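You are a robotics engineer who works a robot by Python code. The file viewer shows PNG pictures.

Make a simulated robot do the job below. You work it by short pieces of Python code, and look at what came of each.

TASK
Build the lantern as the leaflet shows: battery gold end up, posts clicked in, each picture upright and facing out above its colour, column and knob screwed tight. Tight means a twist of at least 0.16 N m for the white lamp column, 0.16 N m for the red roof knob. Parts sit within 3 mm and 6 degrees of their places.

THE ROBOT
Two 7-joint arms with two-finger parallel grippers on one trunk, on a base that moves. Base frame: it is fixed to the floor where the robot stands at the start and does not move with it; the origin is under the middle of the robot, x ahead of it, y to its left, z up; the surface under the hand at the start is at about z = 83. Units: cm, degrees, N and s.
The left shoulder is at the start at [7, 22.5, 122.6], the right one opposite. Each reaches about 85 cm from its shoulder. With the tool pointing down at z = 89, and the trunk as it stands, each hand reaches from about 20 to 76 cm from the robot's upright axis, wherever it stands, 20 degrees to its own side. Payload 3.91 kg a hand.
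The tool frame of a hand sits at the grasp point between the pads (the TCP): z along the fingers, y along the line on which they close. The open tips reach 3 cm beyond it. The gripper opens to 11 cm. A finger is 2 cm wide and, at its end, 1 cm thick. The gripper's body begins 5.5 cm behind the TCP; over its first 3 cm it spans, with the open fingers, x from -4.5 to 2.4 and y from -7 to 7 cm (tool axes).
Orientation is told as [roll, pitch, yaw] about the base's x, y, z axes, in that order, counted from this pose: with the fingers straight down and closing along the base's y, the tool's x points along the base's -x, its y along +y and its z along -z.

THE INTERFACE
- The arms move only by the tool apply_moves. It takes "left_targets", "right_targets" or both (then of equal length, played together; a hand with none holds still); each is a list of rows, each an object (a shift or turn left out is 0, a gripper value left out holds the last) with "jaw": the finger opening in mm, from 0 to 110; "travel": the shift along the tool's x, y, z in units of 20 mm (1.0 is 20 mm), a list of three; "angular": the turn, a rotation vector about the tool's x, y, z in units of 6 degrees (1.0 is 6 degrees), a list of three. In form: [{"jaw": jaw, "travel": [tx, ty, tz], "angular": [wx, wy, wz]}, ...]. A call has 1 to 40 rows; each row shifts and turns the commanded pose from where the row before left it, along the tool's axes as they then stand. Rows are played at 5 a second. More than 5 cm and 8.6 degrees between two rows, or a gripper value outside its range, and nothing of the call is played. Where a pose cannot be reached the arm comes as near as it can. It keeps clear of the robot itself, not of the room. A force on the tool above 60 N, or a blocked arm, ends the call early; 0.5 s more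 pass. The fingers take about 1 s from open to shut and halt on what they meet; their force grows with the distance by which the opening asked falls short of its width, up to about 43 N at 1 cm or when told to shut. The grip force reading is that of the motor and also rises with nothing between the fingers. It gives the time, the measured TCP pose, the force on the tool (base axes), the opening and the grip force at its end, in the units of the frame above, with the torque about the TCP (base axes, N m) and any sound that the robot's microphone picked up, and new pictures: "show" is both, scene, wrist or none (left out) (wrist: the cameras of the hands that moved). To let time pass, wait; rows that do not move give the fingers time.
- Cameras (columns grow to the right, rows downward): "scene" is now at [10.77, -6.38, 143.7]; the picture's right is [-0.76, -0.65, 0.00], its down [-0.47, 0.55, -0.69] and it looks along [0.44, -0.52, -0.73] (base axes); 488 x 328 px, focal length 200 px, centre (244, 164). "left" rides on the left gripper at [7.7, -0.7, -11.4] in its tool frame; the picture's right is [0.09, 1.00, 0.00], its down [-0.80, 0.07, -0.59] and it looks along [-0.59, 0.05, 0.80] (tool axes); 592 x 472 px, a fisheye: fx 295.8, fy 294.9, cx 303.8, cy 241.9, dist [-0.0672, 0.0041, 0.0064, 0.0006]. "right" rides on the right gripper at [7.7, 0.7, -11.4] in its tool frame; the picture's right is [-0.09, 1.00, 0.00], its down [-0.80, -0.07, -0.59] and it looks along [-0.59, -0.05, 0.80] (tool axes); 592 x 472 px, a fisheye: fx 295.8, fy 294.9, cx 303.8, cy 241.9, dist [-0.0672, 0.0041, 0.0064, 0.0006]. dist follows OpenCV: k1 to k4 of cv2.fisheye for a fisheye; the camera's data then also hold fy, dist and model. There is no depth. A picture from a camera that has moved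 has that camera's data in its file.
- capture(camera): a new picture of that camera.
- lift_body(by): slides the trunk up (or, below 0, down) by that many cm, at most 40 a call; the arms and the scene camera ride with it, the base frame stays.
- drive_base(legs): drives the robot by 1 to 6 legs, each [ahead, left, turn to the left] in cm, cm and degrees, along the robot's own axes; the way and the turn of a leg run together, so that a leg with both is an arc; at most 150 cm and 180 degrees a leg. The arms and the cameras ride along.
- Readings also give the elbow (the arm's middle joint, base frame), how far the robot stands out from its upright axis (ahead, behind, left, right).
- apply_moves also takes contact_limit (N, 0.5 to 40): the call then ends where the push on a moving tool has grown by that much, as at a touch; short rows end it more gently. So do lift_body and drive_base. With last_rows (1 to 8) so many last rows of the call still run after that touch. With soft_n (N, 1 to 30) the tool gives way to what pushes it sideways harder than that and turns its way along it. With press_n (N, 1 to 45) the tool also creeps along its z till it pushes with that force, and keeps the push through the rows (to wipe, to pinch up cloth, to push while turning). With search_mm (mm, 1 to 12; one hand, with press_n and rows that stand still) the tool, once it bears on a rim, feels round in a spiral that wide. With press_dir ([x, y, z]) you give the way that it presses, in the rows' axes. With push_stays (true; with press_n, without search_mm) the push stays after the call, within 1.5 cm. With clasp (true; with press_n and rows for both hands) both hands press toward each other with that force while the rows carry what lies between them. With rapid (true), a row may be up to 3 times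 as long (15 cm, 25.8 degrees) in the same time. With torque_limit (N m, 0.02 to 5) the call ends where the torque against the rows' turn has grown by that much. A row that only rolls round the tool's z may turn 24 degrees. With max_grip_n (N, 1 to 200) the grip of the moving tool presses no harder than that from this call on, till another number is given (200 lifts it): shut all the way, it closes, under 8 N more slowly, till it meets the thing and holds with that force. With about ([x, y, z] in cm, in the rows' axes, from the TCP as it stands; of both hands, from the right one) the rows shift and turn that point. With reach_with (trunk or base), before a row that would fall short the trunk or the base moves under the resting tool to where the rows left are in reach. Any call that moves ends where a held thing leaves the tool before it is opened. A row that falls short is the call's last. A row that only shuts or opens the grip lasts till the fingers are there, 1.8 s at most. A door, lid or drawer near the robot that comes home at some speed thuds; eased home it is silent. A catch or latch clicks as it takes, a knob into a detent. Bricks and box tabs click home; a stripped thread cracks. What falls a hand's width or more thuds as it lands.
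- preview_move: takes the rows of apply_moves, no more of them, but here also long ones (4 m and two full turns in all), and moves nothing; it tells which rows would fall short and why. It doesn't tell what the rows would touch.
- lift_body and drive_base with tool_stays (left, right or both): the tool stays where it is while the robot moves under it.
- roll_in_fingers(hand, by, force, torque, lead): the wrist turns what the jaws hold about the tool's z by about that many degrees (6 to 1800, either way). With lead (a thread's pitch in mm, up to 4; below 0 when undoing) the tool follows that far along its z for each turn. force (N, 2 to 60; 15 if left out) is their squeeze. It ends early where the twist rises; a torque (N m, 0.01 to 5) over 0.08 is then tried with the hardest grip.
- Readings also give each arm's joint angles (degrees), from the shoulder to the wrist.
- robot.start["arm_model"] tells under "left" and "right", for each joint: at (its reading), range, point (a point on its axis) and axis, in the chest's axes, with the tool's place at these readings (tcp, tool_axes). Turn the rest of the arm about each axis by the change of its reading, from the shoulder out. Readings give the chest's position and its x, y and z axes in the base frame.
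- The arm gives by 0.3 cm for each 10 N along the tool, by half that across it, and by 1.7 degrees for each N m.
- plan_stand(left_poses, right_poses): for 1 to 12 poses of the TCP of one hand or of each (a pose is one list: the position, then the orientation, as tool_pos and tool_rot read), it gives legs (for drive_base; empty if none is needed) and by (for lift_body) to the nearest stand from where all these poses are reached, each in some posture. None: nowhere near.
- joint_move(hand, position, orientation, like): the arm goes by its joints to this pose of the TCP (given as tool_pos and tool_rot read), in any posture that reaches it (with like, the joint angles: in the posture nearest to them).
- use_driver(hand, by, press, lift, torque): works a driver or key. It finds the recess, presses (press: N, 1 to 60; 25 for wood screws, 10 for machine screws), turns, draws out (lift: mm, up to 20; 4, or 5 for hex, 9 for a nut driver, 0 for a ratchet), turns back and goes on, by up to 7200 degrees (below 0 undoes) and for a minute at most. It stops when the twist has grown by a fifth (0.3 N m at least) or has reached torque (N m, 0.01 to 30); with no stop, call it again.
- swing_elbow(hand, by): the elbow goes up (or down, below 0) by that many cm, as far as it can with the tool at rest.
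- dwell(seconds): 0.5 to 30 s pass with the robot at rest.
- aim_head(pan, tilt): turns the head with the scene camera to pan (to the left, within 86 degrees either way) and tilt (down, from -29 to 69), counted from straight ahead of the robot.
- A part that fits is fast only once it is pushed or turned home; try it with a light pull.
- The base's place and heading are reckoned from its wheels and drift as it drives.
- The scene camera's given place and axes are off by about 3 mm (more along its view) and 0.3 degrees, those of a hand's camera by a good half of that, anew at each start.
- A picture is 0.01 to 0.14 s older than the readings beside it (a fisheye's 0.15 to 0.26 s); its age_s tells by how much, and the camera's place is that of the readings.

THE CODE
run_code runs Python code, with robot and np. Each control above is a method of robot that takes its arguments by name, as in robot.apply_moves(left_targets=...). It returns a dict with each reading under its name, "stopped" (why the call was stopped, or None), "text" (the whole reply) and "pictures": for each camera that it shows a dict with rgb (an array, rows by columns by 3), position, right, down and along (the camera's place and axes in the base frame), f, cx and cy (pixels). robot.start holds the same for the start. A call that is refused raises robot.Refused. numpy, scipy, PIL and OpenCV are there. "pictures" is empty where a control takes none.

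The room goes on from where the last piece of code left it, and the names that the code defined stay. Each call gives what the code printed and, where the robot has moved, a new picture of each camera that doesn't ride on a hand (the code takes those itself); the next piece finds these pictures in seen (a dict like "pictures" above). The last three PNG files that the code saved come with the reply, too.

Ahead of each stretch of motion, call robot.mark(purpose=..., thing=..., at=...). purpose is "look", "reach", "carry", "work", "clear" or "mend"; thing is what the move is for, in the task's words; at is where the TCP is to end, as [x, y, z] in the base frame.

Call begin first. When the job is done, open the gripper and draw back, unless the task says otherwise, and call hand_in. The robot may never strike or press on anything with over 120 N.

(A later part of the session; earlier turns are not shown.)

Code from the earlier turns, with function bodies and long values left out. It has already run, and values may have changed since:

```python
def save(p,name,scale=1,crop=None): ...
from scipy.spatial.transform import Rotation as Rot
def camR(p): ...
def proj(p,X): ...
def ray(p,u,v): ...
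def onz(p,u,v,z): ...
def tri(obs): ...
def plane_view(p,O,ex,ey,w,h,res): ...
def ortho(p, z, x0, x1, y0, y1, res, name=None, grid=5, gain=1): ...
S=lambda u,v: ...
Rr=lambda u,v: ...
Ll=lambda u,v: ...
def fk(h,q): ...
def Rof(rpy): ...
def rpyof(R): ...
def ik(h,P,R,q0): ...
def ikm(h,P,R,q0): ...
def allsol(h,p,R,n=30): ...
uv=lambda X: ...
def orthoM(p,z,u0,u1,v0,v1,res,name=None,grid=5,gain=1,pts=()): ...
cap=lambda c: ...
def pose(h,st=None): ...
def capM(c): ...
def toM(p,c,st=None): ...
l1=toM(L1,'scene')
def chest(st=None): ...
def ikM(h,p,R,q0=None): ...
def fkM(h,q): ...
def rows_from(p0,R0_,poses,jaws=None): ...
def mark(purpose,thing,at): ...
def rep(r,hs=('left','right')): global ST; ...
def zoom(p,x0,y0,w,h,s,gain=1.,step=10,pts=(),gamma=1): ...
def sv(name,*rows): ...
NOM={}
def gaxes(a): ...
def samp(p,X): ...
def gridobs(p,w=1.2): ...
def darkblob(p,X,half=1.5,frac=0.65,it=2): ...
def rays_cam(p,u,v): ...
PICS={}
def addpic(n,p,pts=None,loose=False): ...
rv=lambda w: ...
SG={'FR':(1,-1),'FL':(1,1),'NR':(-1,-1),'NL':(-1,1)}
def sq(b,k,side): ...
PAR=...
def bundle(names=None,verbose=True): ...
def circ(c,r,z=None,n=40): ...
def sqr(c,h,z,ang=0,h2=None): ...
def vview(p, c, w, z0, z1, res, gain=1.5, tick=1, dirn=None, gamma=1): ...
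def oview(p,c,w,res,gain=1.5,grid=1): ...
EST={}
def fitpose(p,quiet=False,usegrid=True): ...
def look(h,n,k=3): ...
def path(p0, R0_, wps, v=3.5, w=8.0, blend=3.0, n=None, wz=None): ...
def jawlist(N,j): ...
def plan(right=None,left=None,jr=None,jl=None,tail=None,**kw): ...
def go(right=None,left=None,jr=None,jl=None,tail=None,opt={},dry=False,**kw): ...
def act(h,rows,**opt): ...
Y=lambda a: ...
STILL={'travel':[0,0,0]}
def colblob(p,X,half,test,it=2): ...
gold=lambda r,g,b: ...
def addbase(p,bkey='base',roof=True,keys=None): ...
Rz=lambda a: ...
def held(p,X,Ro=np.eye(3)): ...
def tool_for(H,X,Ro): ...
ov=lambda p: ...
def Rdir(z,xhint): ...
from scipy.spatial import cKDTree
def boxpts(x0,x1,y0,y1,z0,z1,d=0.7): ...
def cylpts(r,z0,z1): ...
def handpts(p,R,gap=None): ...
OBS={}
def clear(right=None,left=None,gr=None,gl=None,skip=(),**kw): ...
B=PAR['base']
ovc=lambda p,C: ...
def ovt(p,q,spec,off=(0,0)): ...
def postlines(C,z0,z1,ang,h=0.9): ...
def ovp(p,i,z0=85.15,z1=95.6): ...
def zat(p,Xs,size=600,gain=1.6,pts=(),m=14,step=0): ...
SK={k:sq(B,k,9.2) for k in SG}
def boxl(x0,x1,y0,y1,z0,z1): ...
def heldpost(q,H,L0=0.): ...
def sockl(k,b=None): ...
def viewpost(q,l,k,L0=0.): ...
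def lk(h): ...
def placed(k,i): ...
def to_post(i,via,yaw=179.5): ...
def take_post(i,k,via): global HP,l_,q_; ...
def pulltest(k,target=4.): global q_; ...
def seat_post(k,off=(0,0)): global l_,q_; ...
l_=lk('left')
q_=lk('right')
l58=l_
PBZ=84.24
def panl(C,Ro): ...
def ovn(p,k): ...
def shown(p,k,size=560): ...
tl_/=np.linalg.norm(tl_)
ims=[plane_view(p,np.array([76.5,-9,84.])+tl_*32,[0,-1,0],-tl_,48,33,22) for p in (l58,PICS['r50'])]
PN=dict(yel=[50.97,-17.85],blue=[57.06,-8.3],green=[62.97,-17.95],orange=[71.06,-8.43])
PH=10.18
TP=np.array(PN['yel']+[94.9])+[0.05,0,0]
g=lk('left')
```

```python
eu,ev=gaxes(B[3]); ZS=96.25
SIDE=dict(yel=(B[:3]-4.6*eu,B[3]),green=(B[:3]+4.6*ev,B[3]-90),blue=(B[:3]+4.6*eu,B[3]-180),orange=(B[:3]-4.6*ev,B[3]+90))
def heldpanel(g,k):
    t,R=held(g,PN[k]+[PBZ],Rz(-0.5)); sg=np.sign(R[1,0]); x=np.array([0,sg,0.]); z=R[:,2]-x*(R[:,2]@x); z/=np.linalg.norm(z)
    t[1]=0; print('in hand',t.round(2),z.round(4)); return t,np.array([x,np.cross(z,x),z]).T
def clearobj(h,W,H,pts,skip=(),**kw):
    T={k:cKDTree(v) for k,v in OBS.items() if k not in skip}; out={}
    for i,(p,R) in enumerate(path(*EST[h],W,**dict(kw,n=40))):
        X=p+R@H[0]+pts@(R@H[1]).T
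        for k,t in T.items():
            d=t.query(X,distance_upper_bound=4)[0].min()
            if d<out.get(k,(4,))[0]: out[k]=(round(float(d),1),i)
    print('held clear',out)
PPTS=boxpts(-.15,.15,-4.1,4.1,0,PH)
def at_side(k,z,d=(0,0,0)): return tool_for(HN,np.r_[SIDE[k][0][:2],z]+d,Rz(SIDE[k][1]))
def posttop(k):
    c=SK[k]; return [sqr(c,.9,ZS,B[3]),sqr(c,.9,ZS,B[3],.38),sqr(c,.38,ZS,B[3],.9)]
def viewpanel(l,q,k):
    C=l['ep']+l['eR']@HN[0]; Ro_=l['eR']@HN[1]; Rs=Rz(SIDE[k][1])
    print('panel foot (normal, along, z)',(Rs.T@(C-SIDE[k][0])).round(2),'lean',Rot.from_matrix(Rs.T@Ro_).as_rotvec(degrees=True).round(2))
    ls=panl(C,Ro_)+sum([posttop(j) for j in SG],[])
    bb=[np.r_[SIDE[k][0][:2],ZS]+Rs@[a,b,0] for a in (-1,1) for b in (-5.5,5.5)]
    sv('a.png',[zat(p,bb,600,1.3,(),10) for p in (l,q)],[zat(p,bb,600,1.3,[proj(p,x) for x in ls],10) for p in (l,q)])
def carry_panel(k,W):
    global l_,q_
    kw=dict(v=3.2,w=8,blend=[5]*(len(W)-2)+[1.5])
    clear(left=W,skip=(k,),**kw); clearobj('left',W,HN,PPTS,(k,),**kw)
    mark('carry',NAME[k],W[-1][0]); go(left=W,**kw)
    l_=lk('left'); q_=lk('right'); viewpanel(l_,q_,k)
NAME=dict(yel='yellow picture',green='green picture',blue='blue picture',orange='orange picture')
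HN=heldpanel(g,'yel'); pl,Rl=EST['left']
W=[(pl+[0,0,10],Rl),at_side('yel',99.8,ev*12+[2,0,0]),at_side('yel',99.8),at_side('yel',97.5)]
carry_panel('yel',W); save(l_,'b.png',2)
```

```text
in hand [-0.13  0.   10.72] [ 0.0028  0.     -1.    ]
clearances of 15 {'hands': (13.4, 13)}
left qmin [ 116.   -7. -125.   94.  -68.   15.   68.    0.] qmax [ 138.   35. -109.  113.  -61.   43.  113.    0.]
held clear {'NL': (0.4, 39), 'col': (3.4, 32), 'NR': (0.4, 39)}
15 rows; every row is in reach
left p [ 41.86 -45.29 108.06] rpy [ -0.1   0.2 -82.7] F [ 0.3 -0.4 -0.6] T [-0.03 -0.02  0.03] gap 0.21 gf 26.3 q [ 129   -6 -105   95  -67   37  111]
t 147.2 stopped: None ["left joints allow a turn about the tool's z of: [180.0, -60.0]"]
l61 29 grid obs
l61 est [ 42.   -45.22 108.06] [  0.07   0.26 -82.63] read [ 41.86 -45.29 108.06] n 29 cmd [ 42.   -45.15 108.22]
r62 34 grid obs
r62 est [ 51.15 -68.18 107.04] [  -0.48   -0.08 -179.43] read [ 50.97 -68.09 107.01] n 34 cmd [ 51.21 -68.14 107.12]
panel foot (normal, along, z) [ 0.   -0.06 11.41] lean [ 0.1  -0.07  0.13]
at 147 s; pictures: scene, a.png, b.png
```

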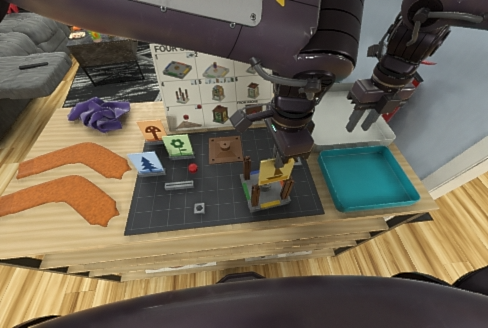

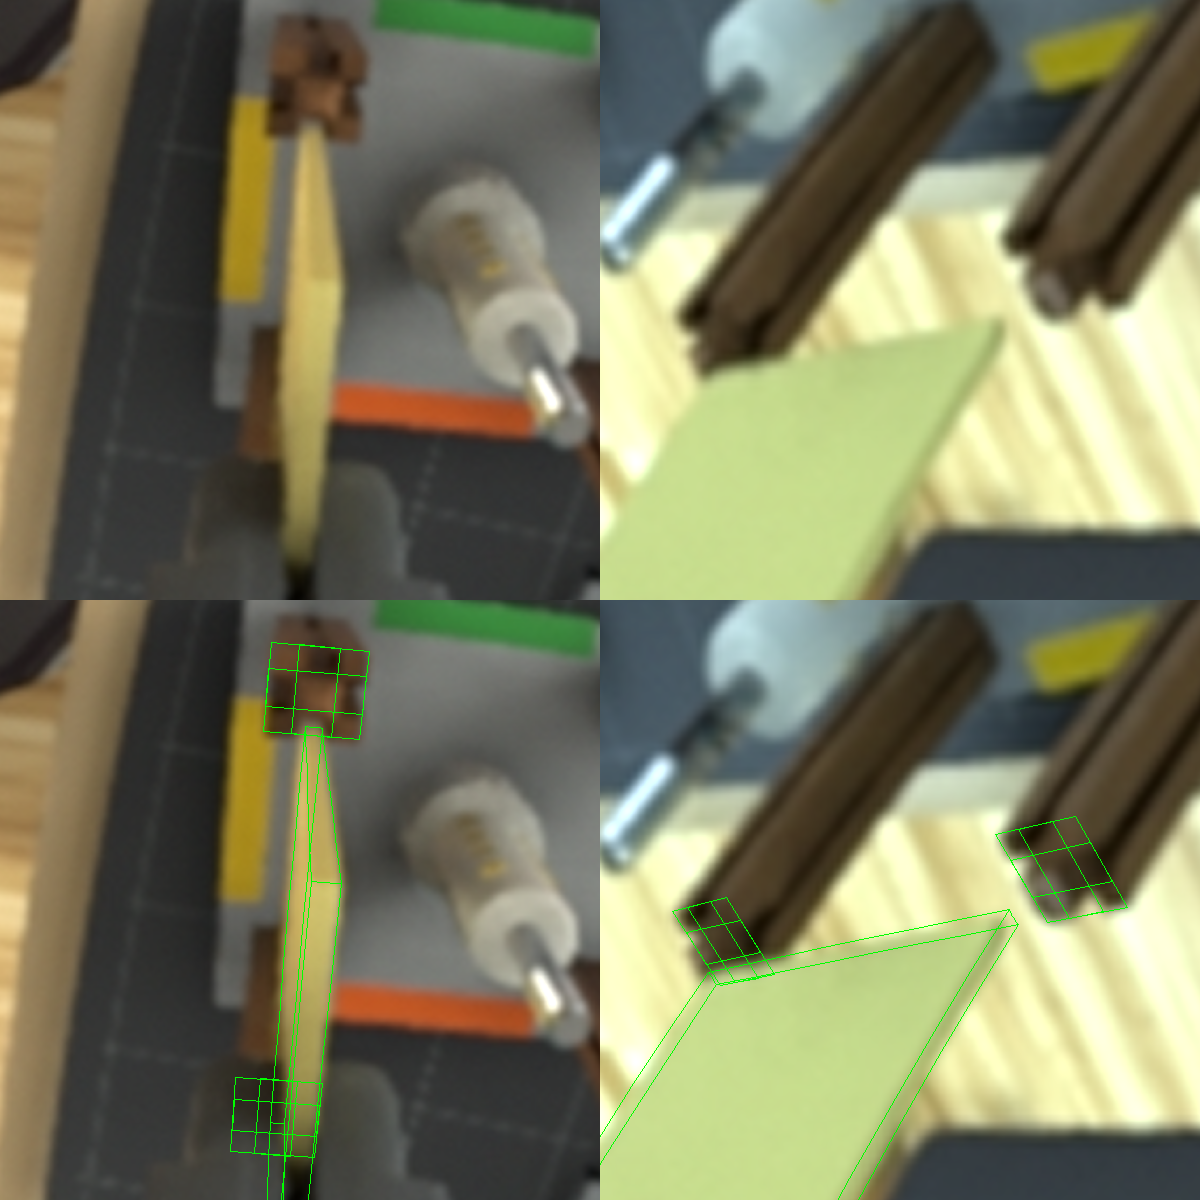

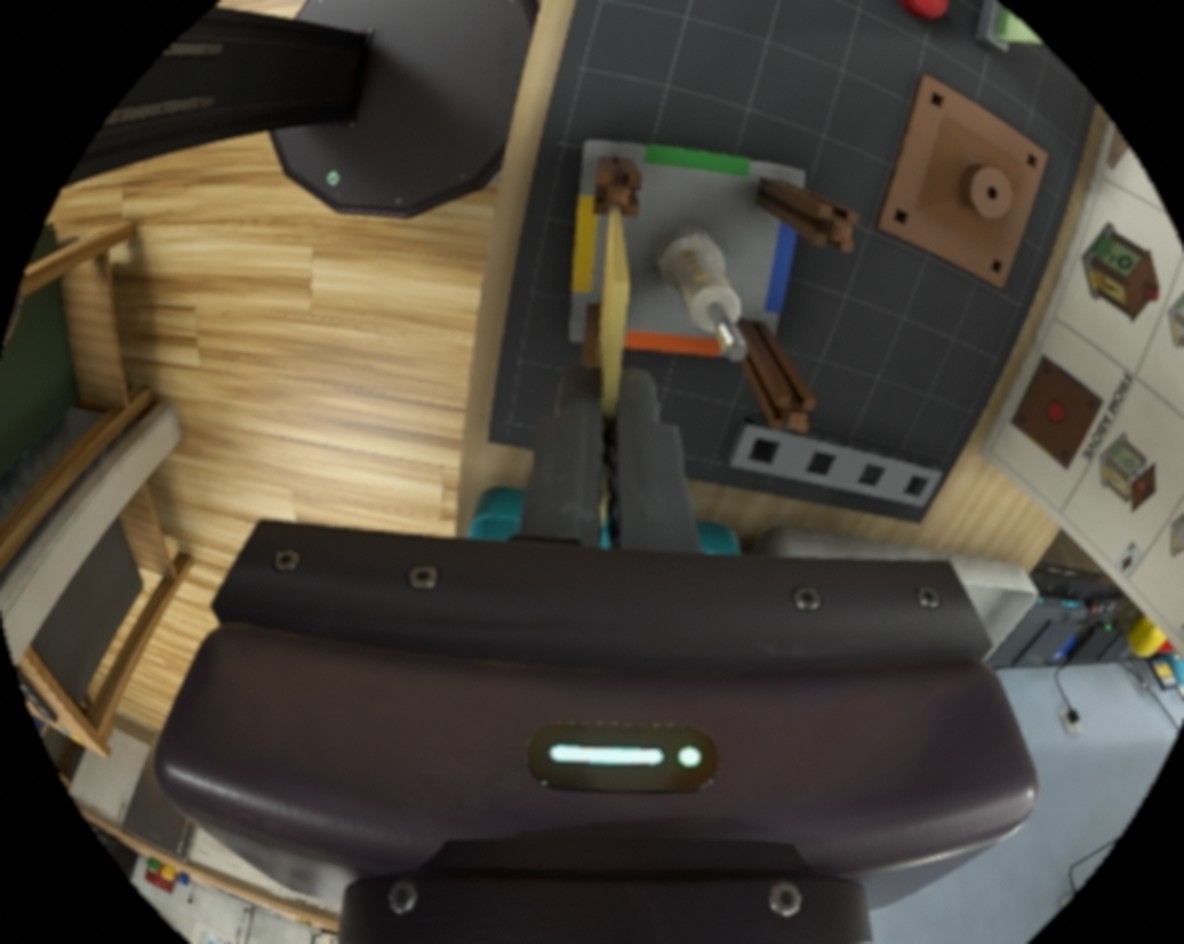

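```python
def slide(k,d=(0,0)):
    global l_,q_
    dd=Rz(SIDE[k][1])@[d[0],d[1],0]
    W=[at_side(k,96.7,dd),at_side(k,B[2]-0.1,dd)]
    mark('carry',NAME[k],W[-1][0]); go(left=W,v=0.55,blend=0.1,opt=dict(contact_limit=7))
    l_=lk('left'); q_=lk('right'); viewpanel(l_,q_,k); save(q_,'b.png',4,(0,80,240,320))
slide('yel',(0,-0.05))
```

```text
23 rows; every row is in reach
left p [ 41.8  -45.24  96.68] rpy [  0.    0.1 -82.6] F [ 1.3 -2.   1. ] T [-0.02 -0.03  0.02] gap 0.21 gf 26.3 q [ 117   -9 -113   96  -60   24  114]
t 152.4 stopped: None ["left joints allow a turn about the tool's z of: [90.0, -70.0]"]
l63 22 grid obs
l63 est [ 41.95 -45.16  96.92] [  0.33   0.07 -82.72] read [ 41.8  -45.24  96.68] n 22 cmd [ 42.01 -45.2   96.55]
r64 36 grid obs
r64 est [ 51.19 -68.17 107.05] [  -0.44   -0.09 -179.43] read [ 50.99 -68.06 107.02] n 36 cmd [ 51.15 -68.18 107.04]
panel foot (normal, along, z) [ 0.01 -0.03  0.27] lean [-0.09 -0.33  0.04]
at 152 s; pictures: scene, a.png, b.png
```

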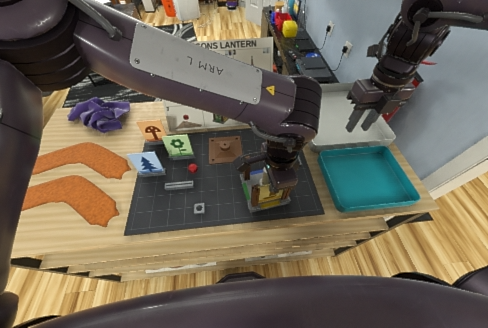

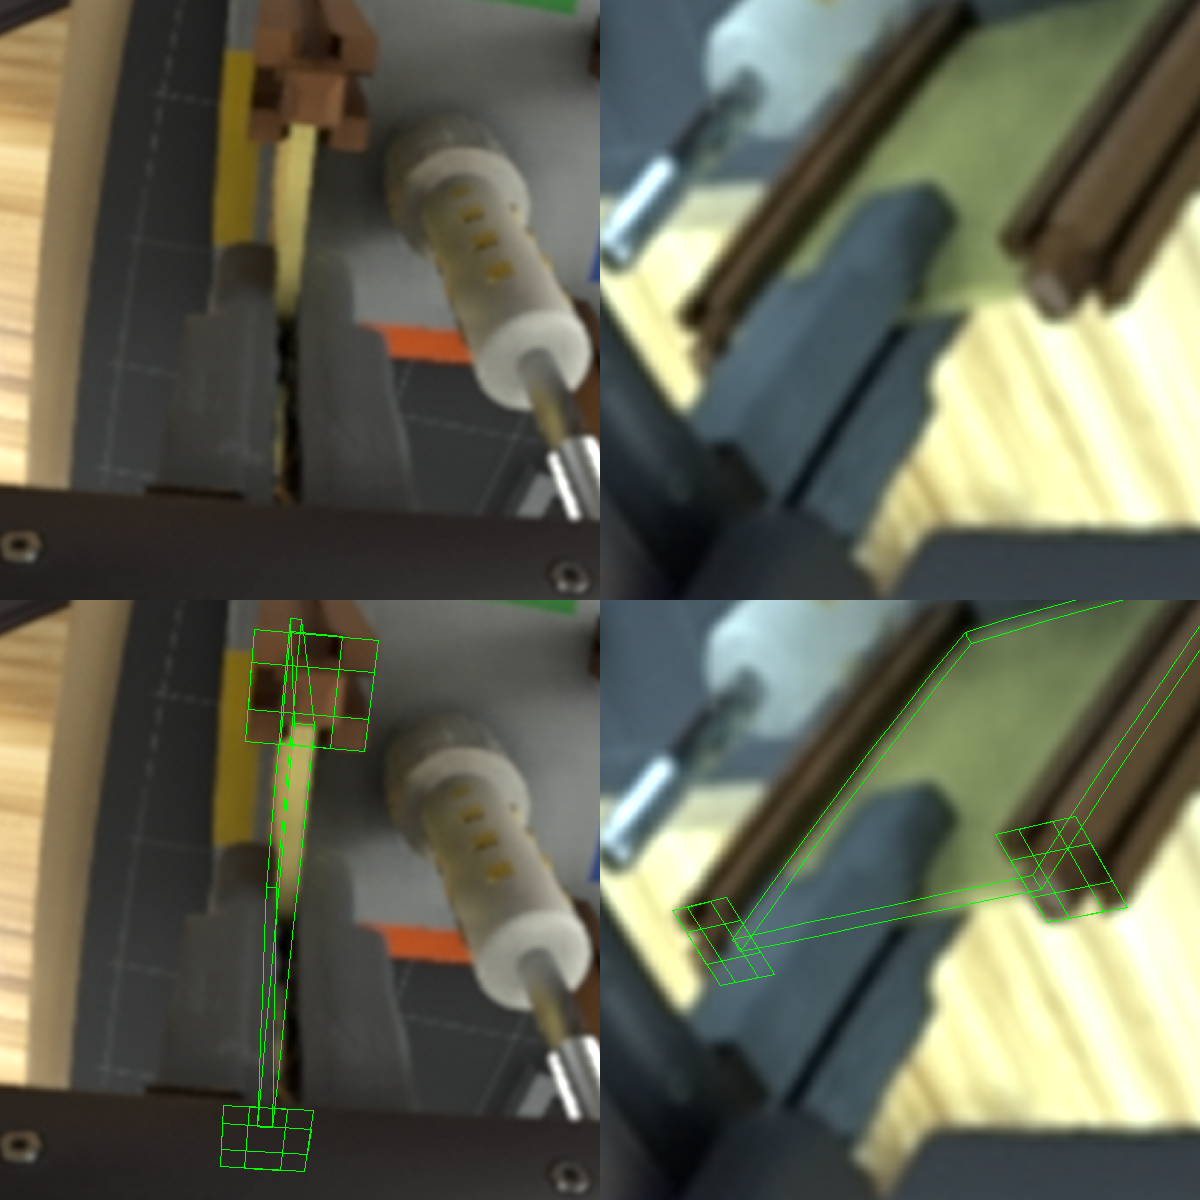

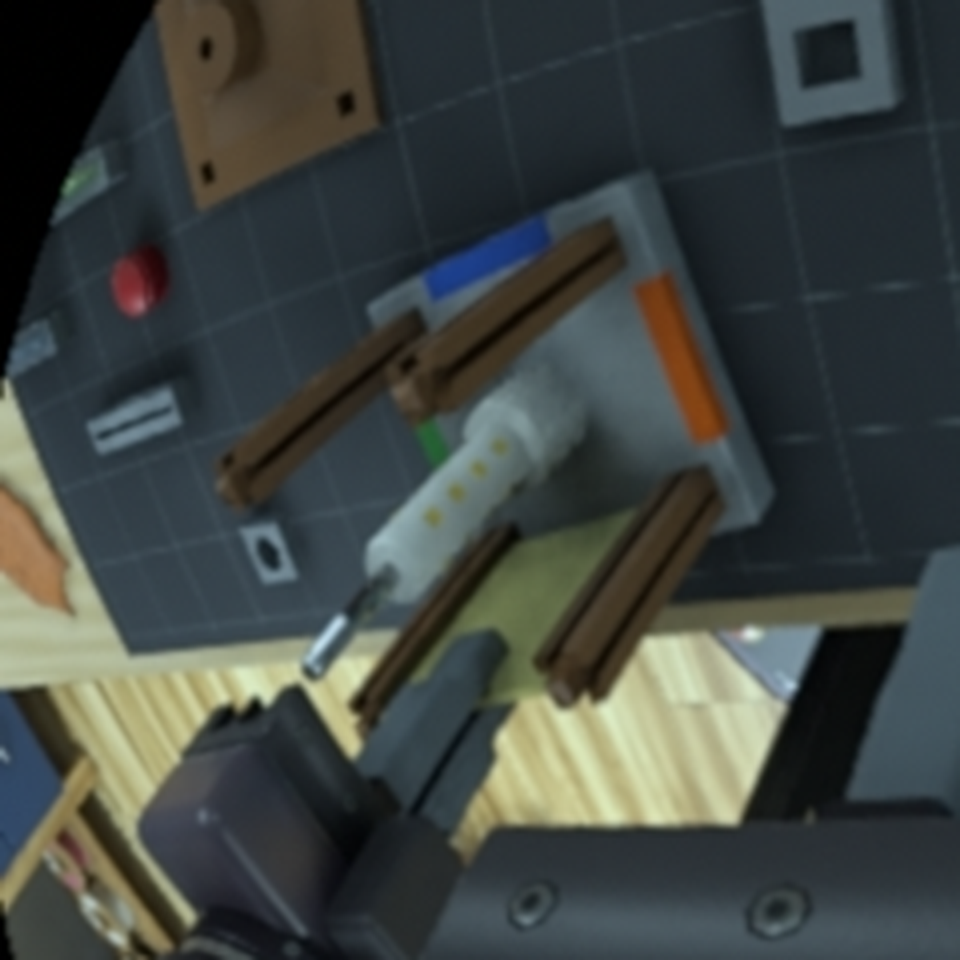

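```python
act('left',[{'travel':[0,0,0.12]},STILL,STILL])
l_=lk('left'); print('foot z',(l_['ep']+l_['eR']@HN[0]-B[:3])[2])
def release_panel(k):
    global l_
    mark('clear',NAME[k],EST['left'][0]); act('left',[{'jaw':18}]); l_=lk('left')
    OBS[k]=PPTS@Rz(SIDE[k][1]).T+SIDE[k][0]
def over_panel(k,yaw,via=(),dry=False):
    global l_
    pl,Rl=EST['left']; T=np.array(PN[k]+[0.])+[0.15,0,0]
    W=[(pl+[0,0,8.5],Rl)]+list(via)+[(T+[0,0,104],Y(yaw)),(T+[0,0,99],Y(yaw))]
    kw=dict(v=3.3,w=8,blend=[1.5]+[4]*len(via)+[2.5])
    clear(left=W,**kw)
    if dry: return go(left=W,dry=True,**kw)
    mark('reach',NAME[k],W[-1][0]); go(left=W,jl=[(0.4,32)],**kw)
    l_=lk('left'); sv('a.png',[shown(l_,k,700)]); save(l_,'b.png',1.5)
release_panel('yel'); over_panel('green',-90.5,[([43,-37,105.5],Y(-85))])
```

```text
left p [ 41.79 -45.24  96.68] rpy [  0.1   0.1 -82.4] F [ 2.9 -1.6  9.7] T [ 0.05 -0.    0.  ] gap 0.21 gf 26.3 q [ 117  -10 -114   96  -60   24  114]
t 153.1 stopped: None ["left joints allow a turn about the tool's z of: [80.0, -70.0]"]
l65 21 grid obs
l65 est [ 41.96 -45.17  96.73] [  0.27   0.13 -82.69] read [ 41.79 -45.24  96.68] n 21 cmd [ 41.95 -45.16  96.92]
foot z 0.08243739311835441
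left p [ 41.84 -45.23  96.71] rpy [ -0.3   0.1 -82.8] F [-0.8 -0.5  0. ] T [-0.01 -0.   -0.01] gap 1.81 gf 0.0 q [ 117  -10 -113   95  -60   24  114]
t 154.3 stopped: None ["left joints allow a turn about the tool's z of: [90.0, -70.0]"]
l66 19 grid obs
l66 est [ 41.98 -45.18  96.78] [  0.01   0.3  -82.7 ] read [ 41.84 -45.23  96.71] n 19 cmd [ 41.96 -45.17  96.73]
clearances of 17 {'hands': (13.4, 2), 'l:yel': (0.8, 0), 'l:col': (1.6, 0), 'l:NL': (2.6, 0), 'l:NR': (2.8, 0), 'l:green': (1.9, 16)}
left qmin [ 113.   -9. -129.   73.  -70.   24.   52.    0.] qmax [ 130.   20. -110.  106.  -61.   35.  113.    0.]
17 rows; every row is in reach
left p [ 63.04 -17.93  98.47] rpy [  0.   -0.1 -90.4] F [-0.4 -0.9 -0.9] T [-0.01  0.03 -0.03] gap 3.21 gf 0.2 q [ 114   20 -128   76  -66   29   54]
t 158.1 stopped: None ["left joints allow a turn about the tool's z of: [230.0, -120.0]"]
l67 25 grid obs
l67 est [ 63.18 -17.87  99.01] [ -0.33  -0.12 -90.44] read [ 63.04 -17.93  98.47] n 25 cmd [ 63.12 -17.95  99.  ]
at 158 s; pictures: scene, a.png, b.png
```

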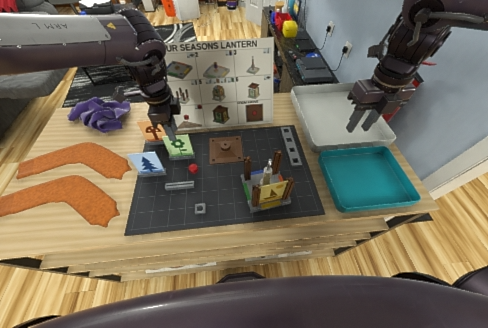

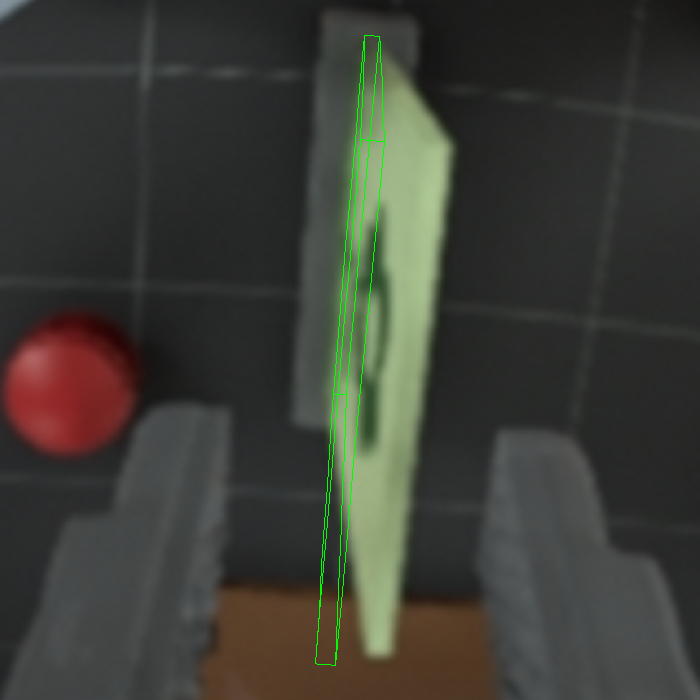

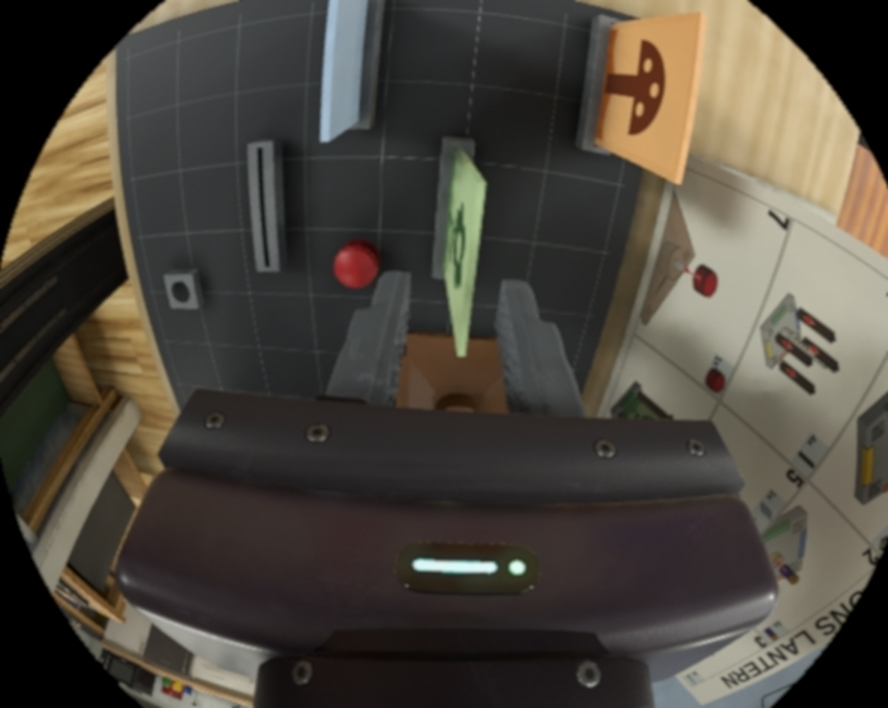

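```python
def diag(p):
    Rt=p['raw'][1]@NOM[p['cam']][1].T; g=PAR['grid']; eu_,ev_=gaxes(g[3])
    D=p['gr']@camR(p); X=p['position']+D*((g[2]-p['position'][2])/D[:,2])[:,None]-g[:3]
    e=(np.where(p['grid'][:,0]==0,X@eu_,X@ev_)-g[4]*p['grid'][:,1])
    print('cam-tcp',(p['raw'][0]-Rt@NOM[p['cam']][0]).round(2),'read',p['tp'].round(2),'est',p['ep'].round(2),'grid rms mm',(10*e.std()).round(2))
for n in ('l58','l60','l61','l63','l65','l66','l67'): diag(PICS[n])
sv('b.png',[np.array(ortho(l_,z,60,66,-23.5,-12.5,70,None,1,1.2)) for z in (94.35,85.55)]+[np.array(ortho(l_,85.55,48,54,-23.5,-12.5,70,None,1,1.6))][:0])
sv('c.png',[np.array(ortho(l_,85.55,48,54,-23.5,-12.5,70,None,1,1.6))])
```

```text
cam-tcp [ 51.28 -17.65  98.52] read [ 51.34 -17.64  98.65] est [ 51.42 -17.72  98.63] grid rms mm 0.15
cam-tcp [ 50.94 -17.66  94.96] read [ 51.   -17.73  94.89] est [ 51.04 -17.75  94.96] grid rms mm 0.1
cam-tcp [ 41.9  -45.35 108.12] read [ 41.86 -45.29 108.06] est [ 42.   -45.22 108.06] grid rms mm 0.18
cam-tcp [ 41.91 -45.18  96.83] read [ 41.8  -45.24  96.68] est [ 41.95 -45.16  96.92] grid rms mm 0.21
cam-tcp [ 41.91 -45.17  96.82] read [ 41.79 -45.24  96.68] est [ 41.96 -45.17  96.73] grid rms mm 0.16
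cam-tcp [ 41.89 -45.25  96.88] read [ 41.84 -45.23  96.71] est [ 41.98 -45.18  96.78] grid rms mm 0.18
cam-tcp [ 63.19 -17.95  98.45] read [ 63.04 -17.93  98.47] est [ 63.18 -17.87  99.01] grid rms mm 0.47
at 158 s; pictures: b.png, c.png
```

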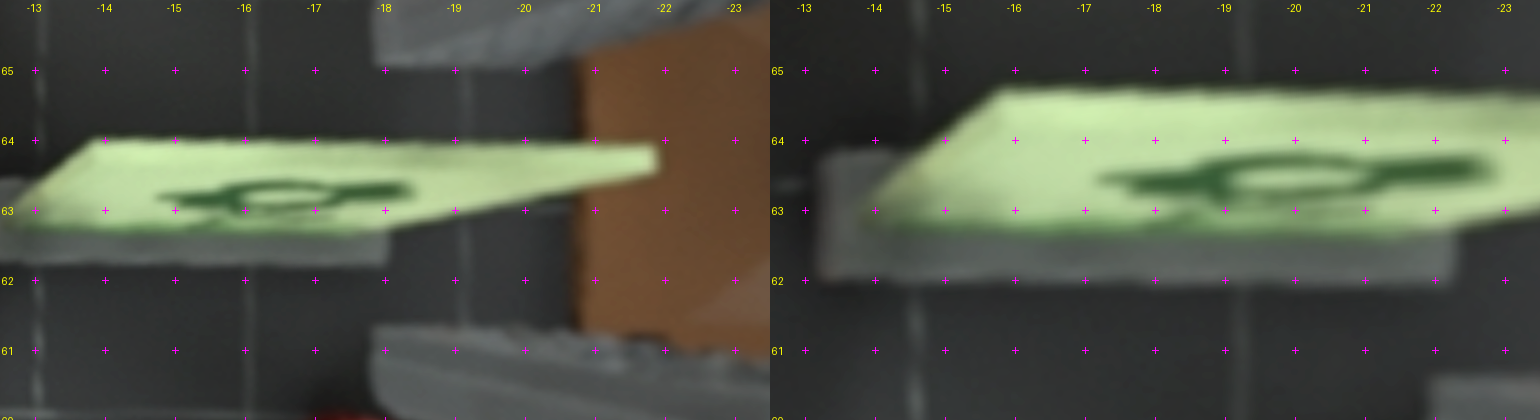

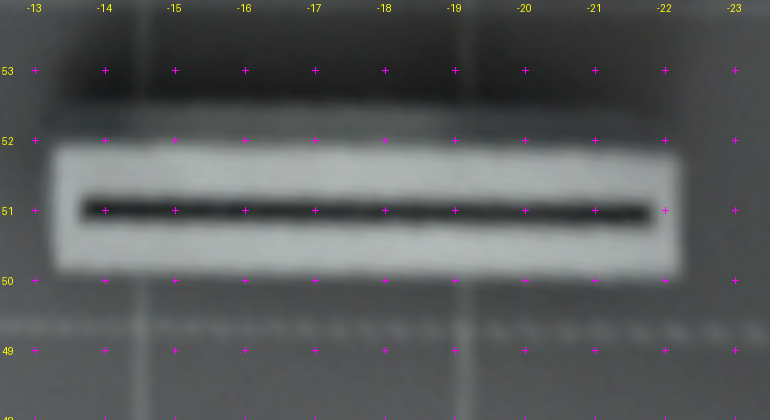

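```python
def fromread(p):
    Rt=p['raw'][1]@NOM[p['cam']][1].T; Rt=Rot.from_matrix(Rt).as_matrix()
    return (p['raw'][0]-Rt@NOM[p['cam']][0]+p['tp'])/2+[0.11,0,0.02],Rt
_lk=lk
def lk(h):
    p=_lk(h); e=fromread(p)
    if np.linalg.norm(e[0]-p['ep'])>0.25: print('!! stale picture; using readings',e[0].round(2)); EST[h]=e
    return p
_go=go
def go(right=None,left=None,jr=None,jl=None,tail=None,opt={},**kw):
    if tail is None and 'contact_limit' not in opt: tail={'right':[STILL],'left':[STILL]}
    return _go(right,left,jr,jl,tail,opt,**kw)
EST['left']=fromread(l_)
def grip_panel(k,yaw):
    global g,HN
    TP=np.array(PN[k]+[94.9]); mark('reach',NAME[k],TP)
    go(left=[(TP,Y(yaw))],v=1.6,tail={'left':[{'jaw':0}]},opt=dict(max_grip_n=25))
    g=lk('left'); HN=heldpanel(g,k)
    c=PN[k]; sv('b.png',[shown(g,k,600),np.array(ortho(g,94.4,c[0]-5,c[0]+5.001,c[1]-5,c[1]+5.001,60,None,1,1.2))])
grip_panel('green',-90.5)
sv('c.png',[zoom(PICS['l60'],290,90,40,70,10,1.1,5),zoom(g,290,90,40,70,10,1.1,5)])
```

```text
5 rows; every row is in reach
left p [ 62.85 -17.87  94.99] rpy [  0.    0.1 -90.8] F [-0.5  0.9 -0.2] T [0.   0.02 0.  ] gap 0.24 gf 40.2 q [ 109   22 -126   76  -66   24   53]
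t 160.6 stopped: None ["left joints allow a turn about the tool's z of: [240.0, -130.0]"]
l68 25 grid obs
l68 est [ 62.92 -17.87  95.04] [  0.16   0.17 -90.91] read [ 62.85 -17.87  94.99] n 25 cmd [ 62.97 -17.95  94.9 ]
in hand [-0.11  0.   10.8 ] [ 0.003  0.    -1.   ]
at 161 s; pictures: scene, b.png, c.png
```

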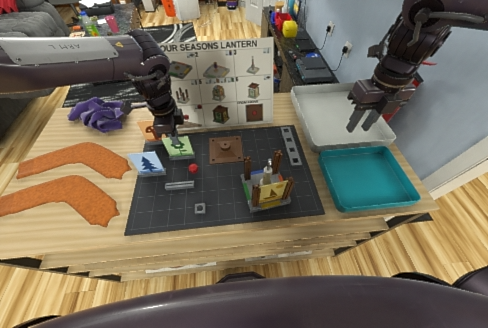

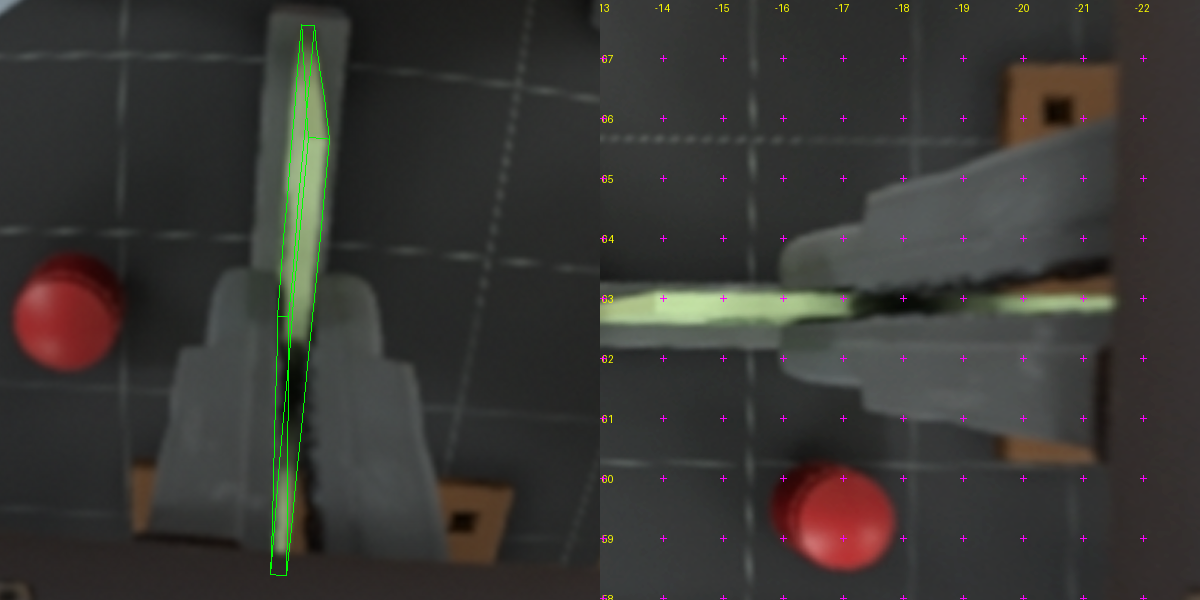

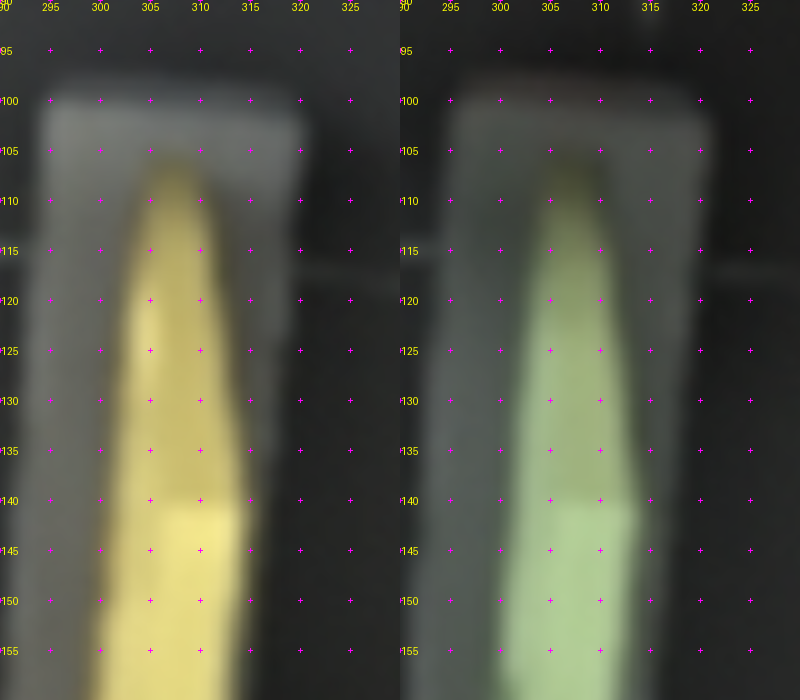

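```python
HN=(HN[0]+[0.05,0,0],HN[1]); pl,Rl=EST['left']
W=[(pl+[0,0,10],Rl),(np.array([53,-31,110.3]),Y(-145)),at_side('green',99.5),at_side('green',97.6)]
carry_panel('green',W); save(l_,'b.png',1.5); diag(l_)
```

```text
clearances of 16 {'hands': (16.3, 14)}
left qmin [ 109.    0. -129.   74.  -70.   24.   15.    0.] qmax [ 135.   21. -114.   96.  -62.   43.   54.    0.]
held clear {'FL': (0.5, 39), 'NL': (0.5, 39), 'yel': (1.6, 39), 'col': (3.7, 39)}
17 rows; every row is in reach
left p [ 45.95 -40.19 108.42] rpy [   0.4    0.1 -172.4] F [ 0.1  0.4 -0.5] T [-0.01  0.01 -0.01] gap 0.2 gf 26.1 q [ 130    2 -110   97  -66   37   14]
t 164.3 stopped: None ["left joints allow a turn about the tool's z of: [210.0, -160.0]"]
l69 48 grid obs
l69 est [ 46.07 -40.26 108.64] [   0.45    0.25 -172.55] read [ 45.95 -40.19 108.42] n 48 cmd [ 46.03 -40.1  108.4 ]
r70 31 grid obs
r70 est [ 51.2  -68.12 107.03] [  -0.36   -0.11 -179.38] read [ 51.14 -68.04 106.91] n 31 cmd [ 51.19 -68.17 107.05]
panel foot (normal, along, z) [ 0.25  0.04 11.92] lean [ 0.08 -0.45  0.21]
cam-tcp [ 45.96 -40.24 108.47] read [ 45.95 -40.19 108.42] est [ 46.07 -40.26 108.64] grid rms mm 0.28
at 164 s; pictures: scene, a.png, b.png
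```

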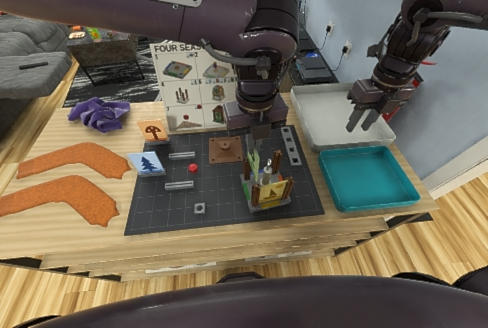

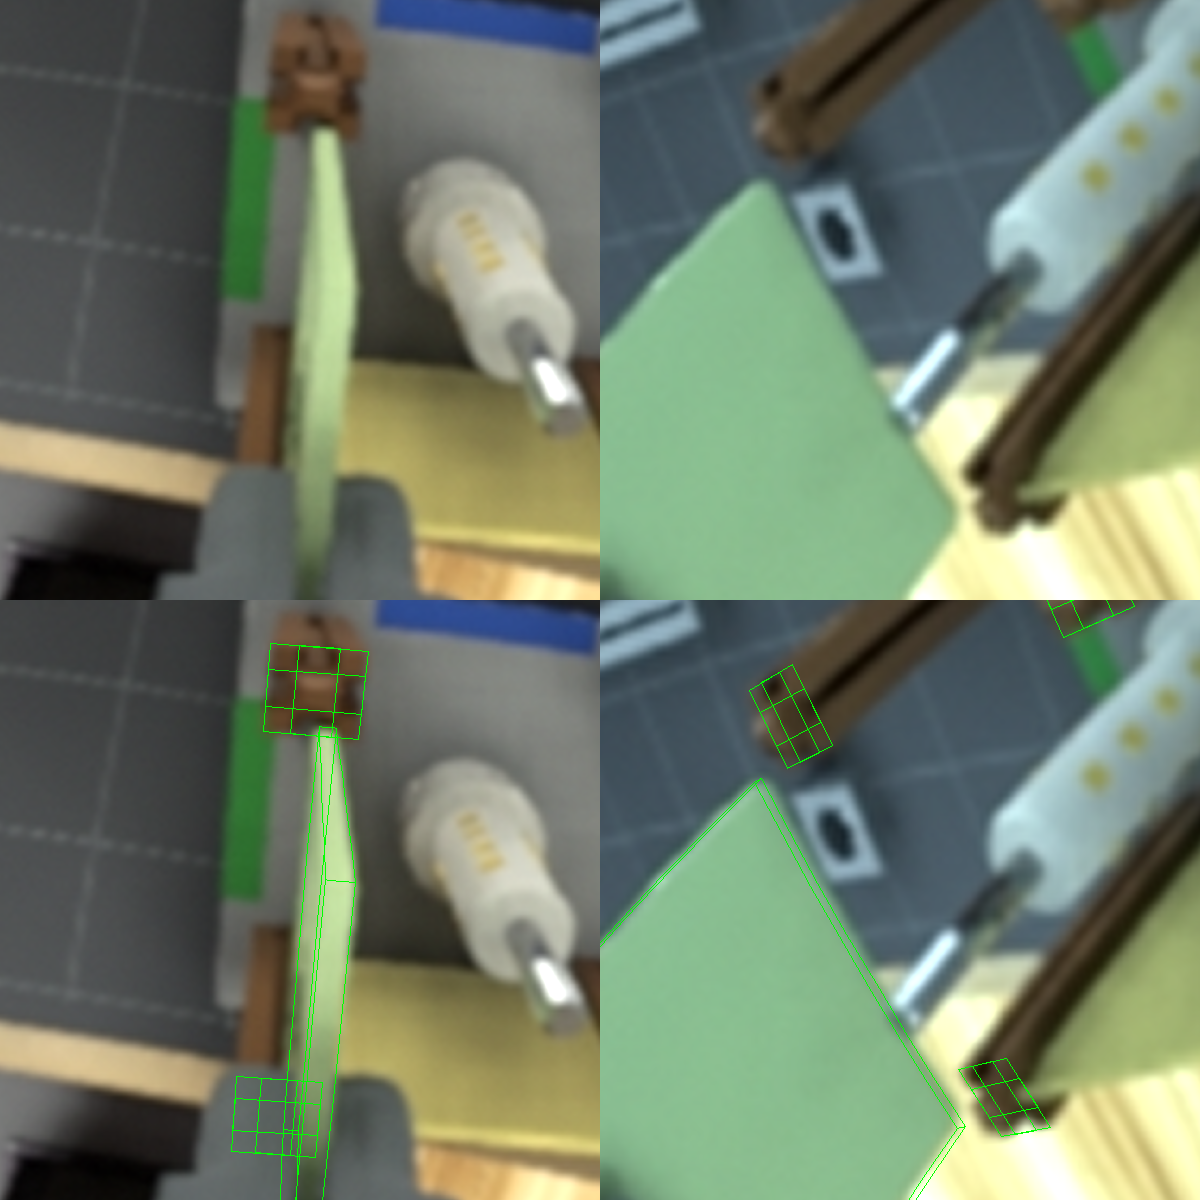

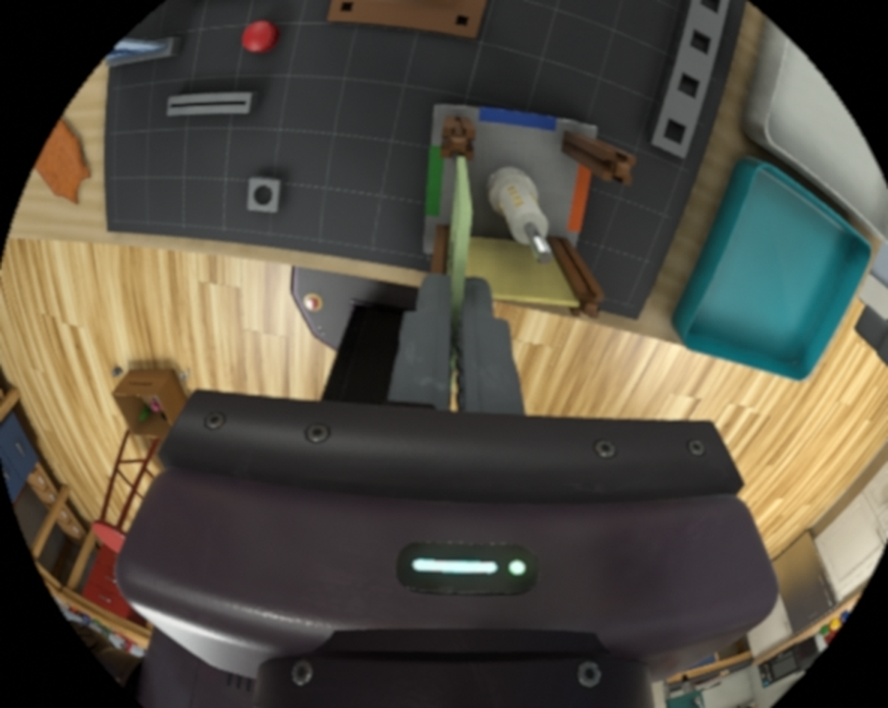

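```python
def slide(k,d=(0,0)):
    global l_,q_
    dd=Rz(SIDE[k][1])@[d[0],d[1],0]
    W=[at_side(k,97.0,dd),at_side(k,B[2]-0.2,dd)]
    mark('carry',NAME[k],W[-1][0]); go(left=W,v=0.55,blend=0.1,opt=dict(contact_limit=8))
    l_=lk('left'); q_=lk('right'); viewpanel(l_,q_,k); save(q_,'b.png',4,(0,80,240,320)); diag(l_)
EST['left']=(l_['ep']-[0,0,0.12],l_['eR'])
slide('green',(0.06,0))
```

```text
24 rows; every row is in reach
left p [ 45.91 -40.15  96.79] rpy [  -0.2    0.1 -172.9] F [-0.9 -0.1  2.7] T [ 0.    0.11 -0.02] gap 0.2 gf 26.5 q [ 117   -1 -117   97  -60   23   16]
t 170.2 stopped: stopped in row 24 (left hand): the force on the tool changed by as much as was asked; the commanded pose now lies on the row's line, as far along as the tool got ["left joints allow a turn about the tool's z of: [150.0, -160.0]", "stopped in row 24 (left hand): the force on the tool changed by as much as was asked; the commanded pose now lies on the row's line, as far along as the tool got"]
l71 38 grid obs
l71 est [ 46.07 -40.14  96.83] [  -0.16    0.21 -172.9 ] read [ 45.91 -40.15  96.79] n 38 cmd [ 45.91 -40.15  96.79]
r72 32 grid obs
r72 est [ 51.13 -68.15 107.01] [  -0.4     0.03 -179.43] read [ 51.03 -68.12 106.97] n 32 cmd [ 51.2  -68.12 107.03]
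panel foot (normal, along, z) [0.02 0.04 0.11] lean [ 0.04  0.16 -0.14]
cam-tcp [ 45.9  -40.16  96.87] read [ 45.91 -40.15  96.79] est [ 46.07 -40.14  96.83] grid rms mm 0.2
at 170 s; pictures: scene, a.png, b.png
```

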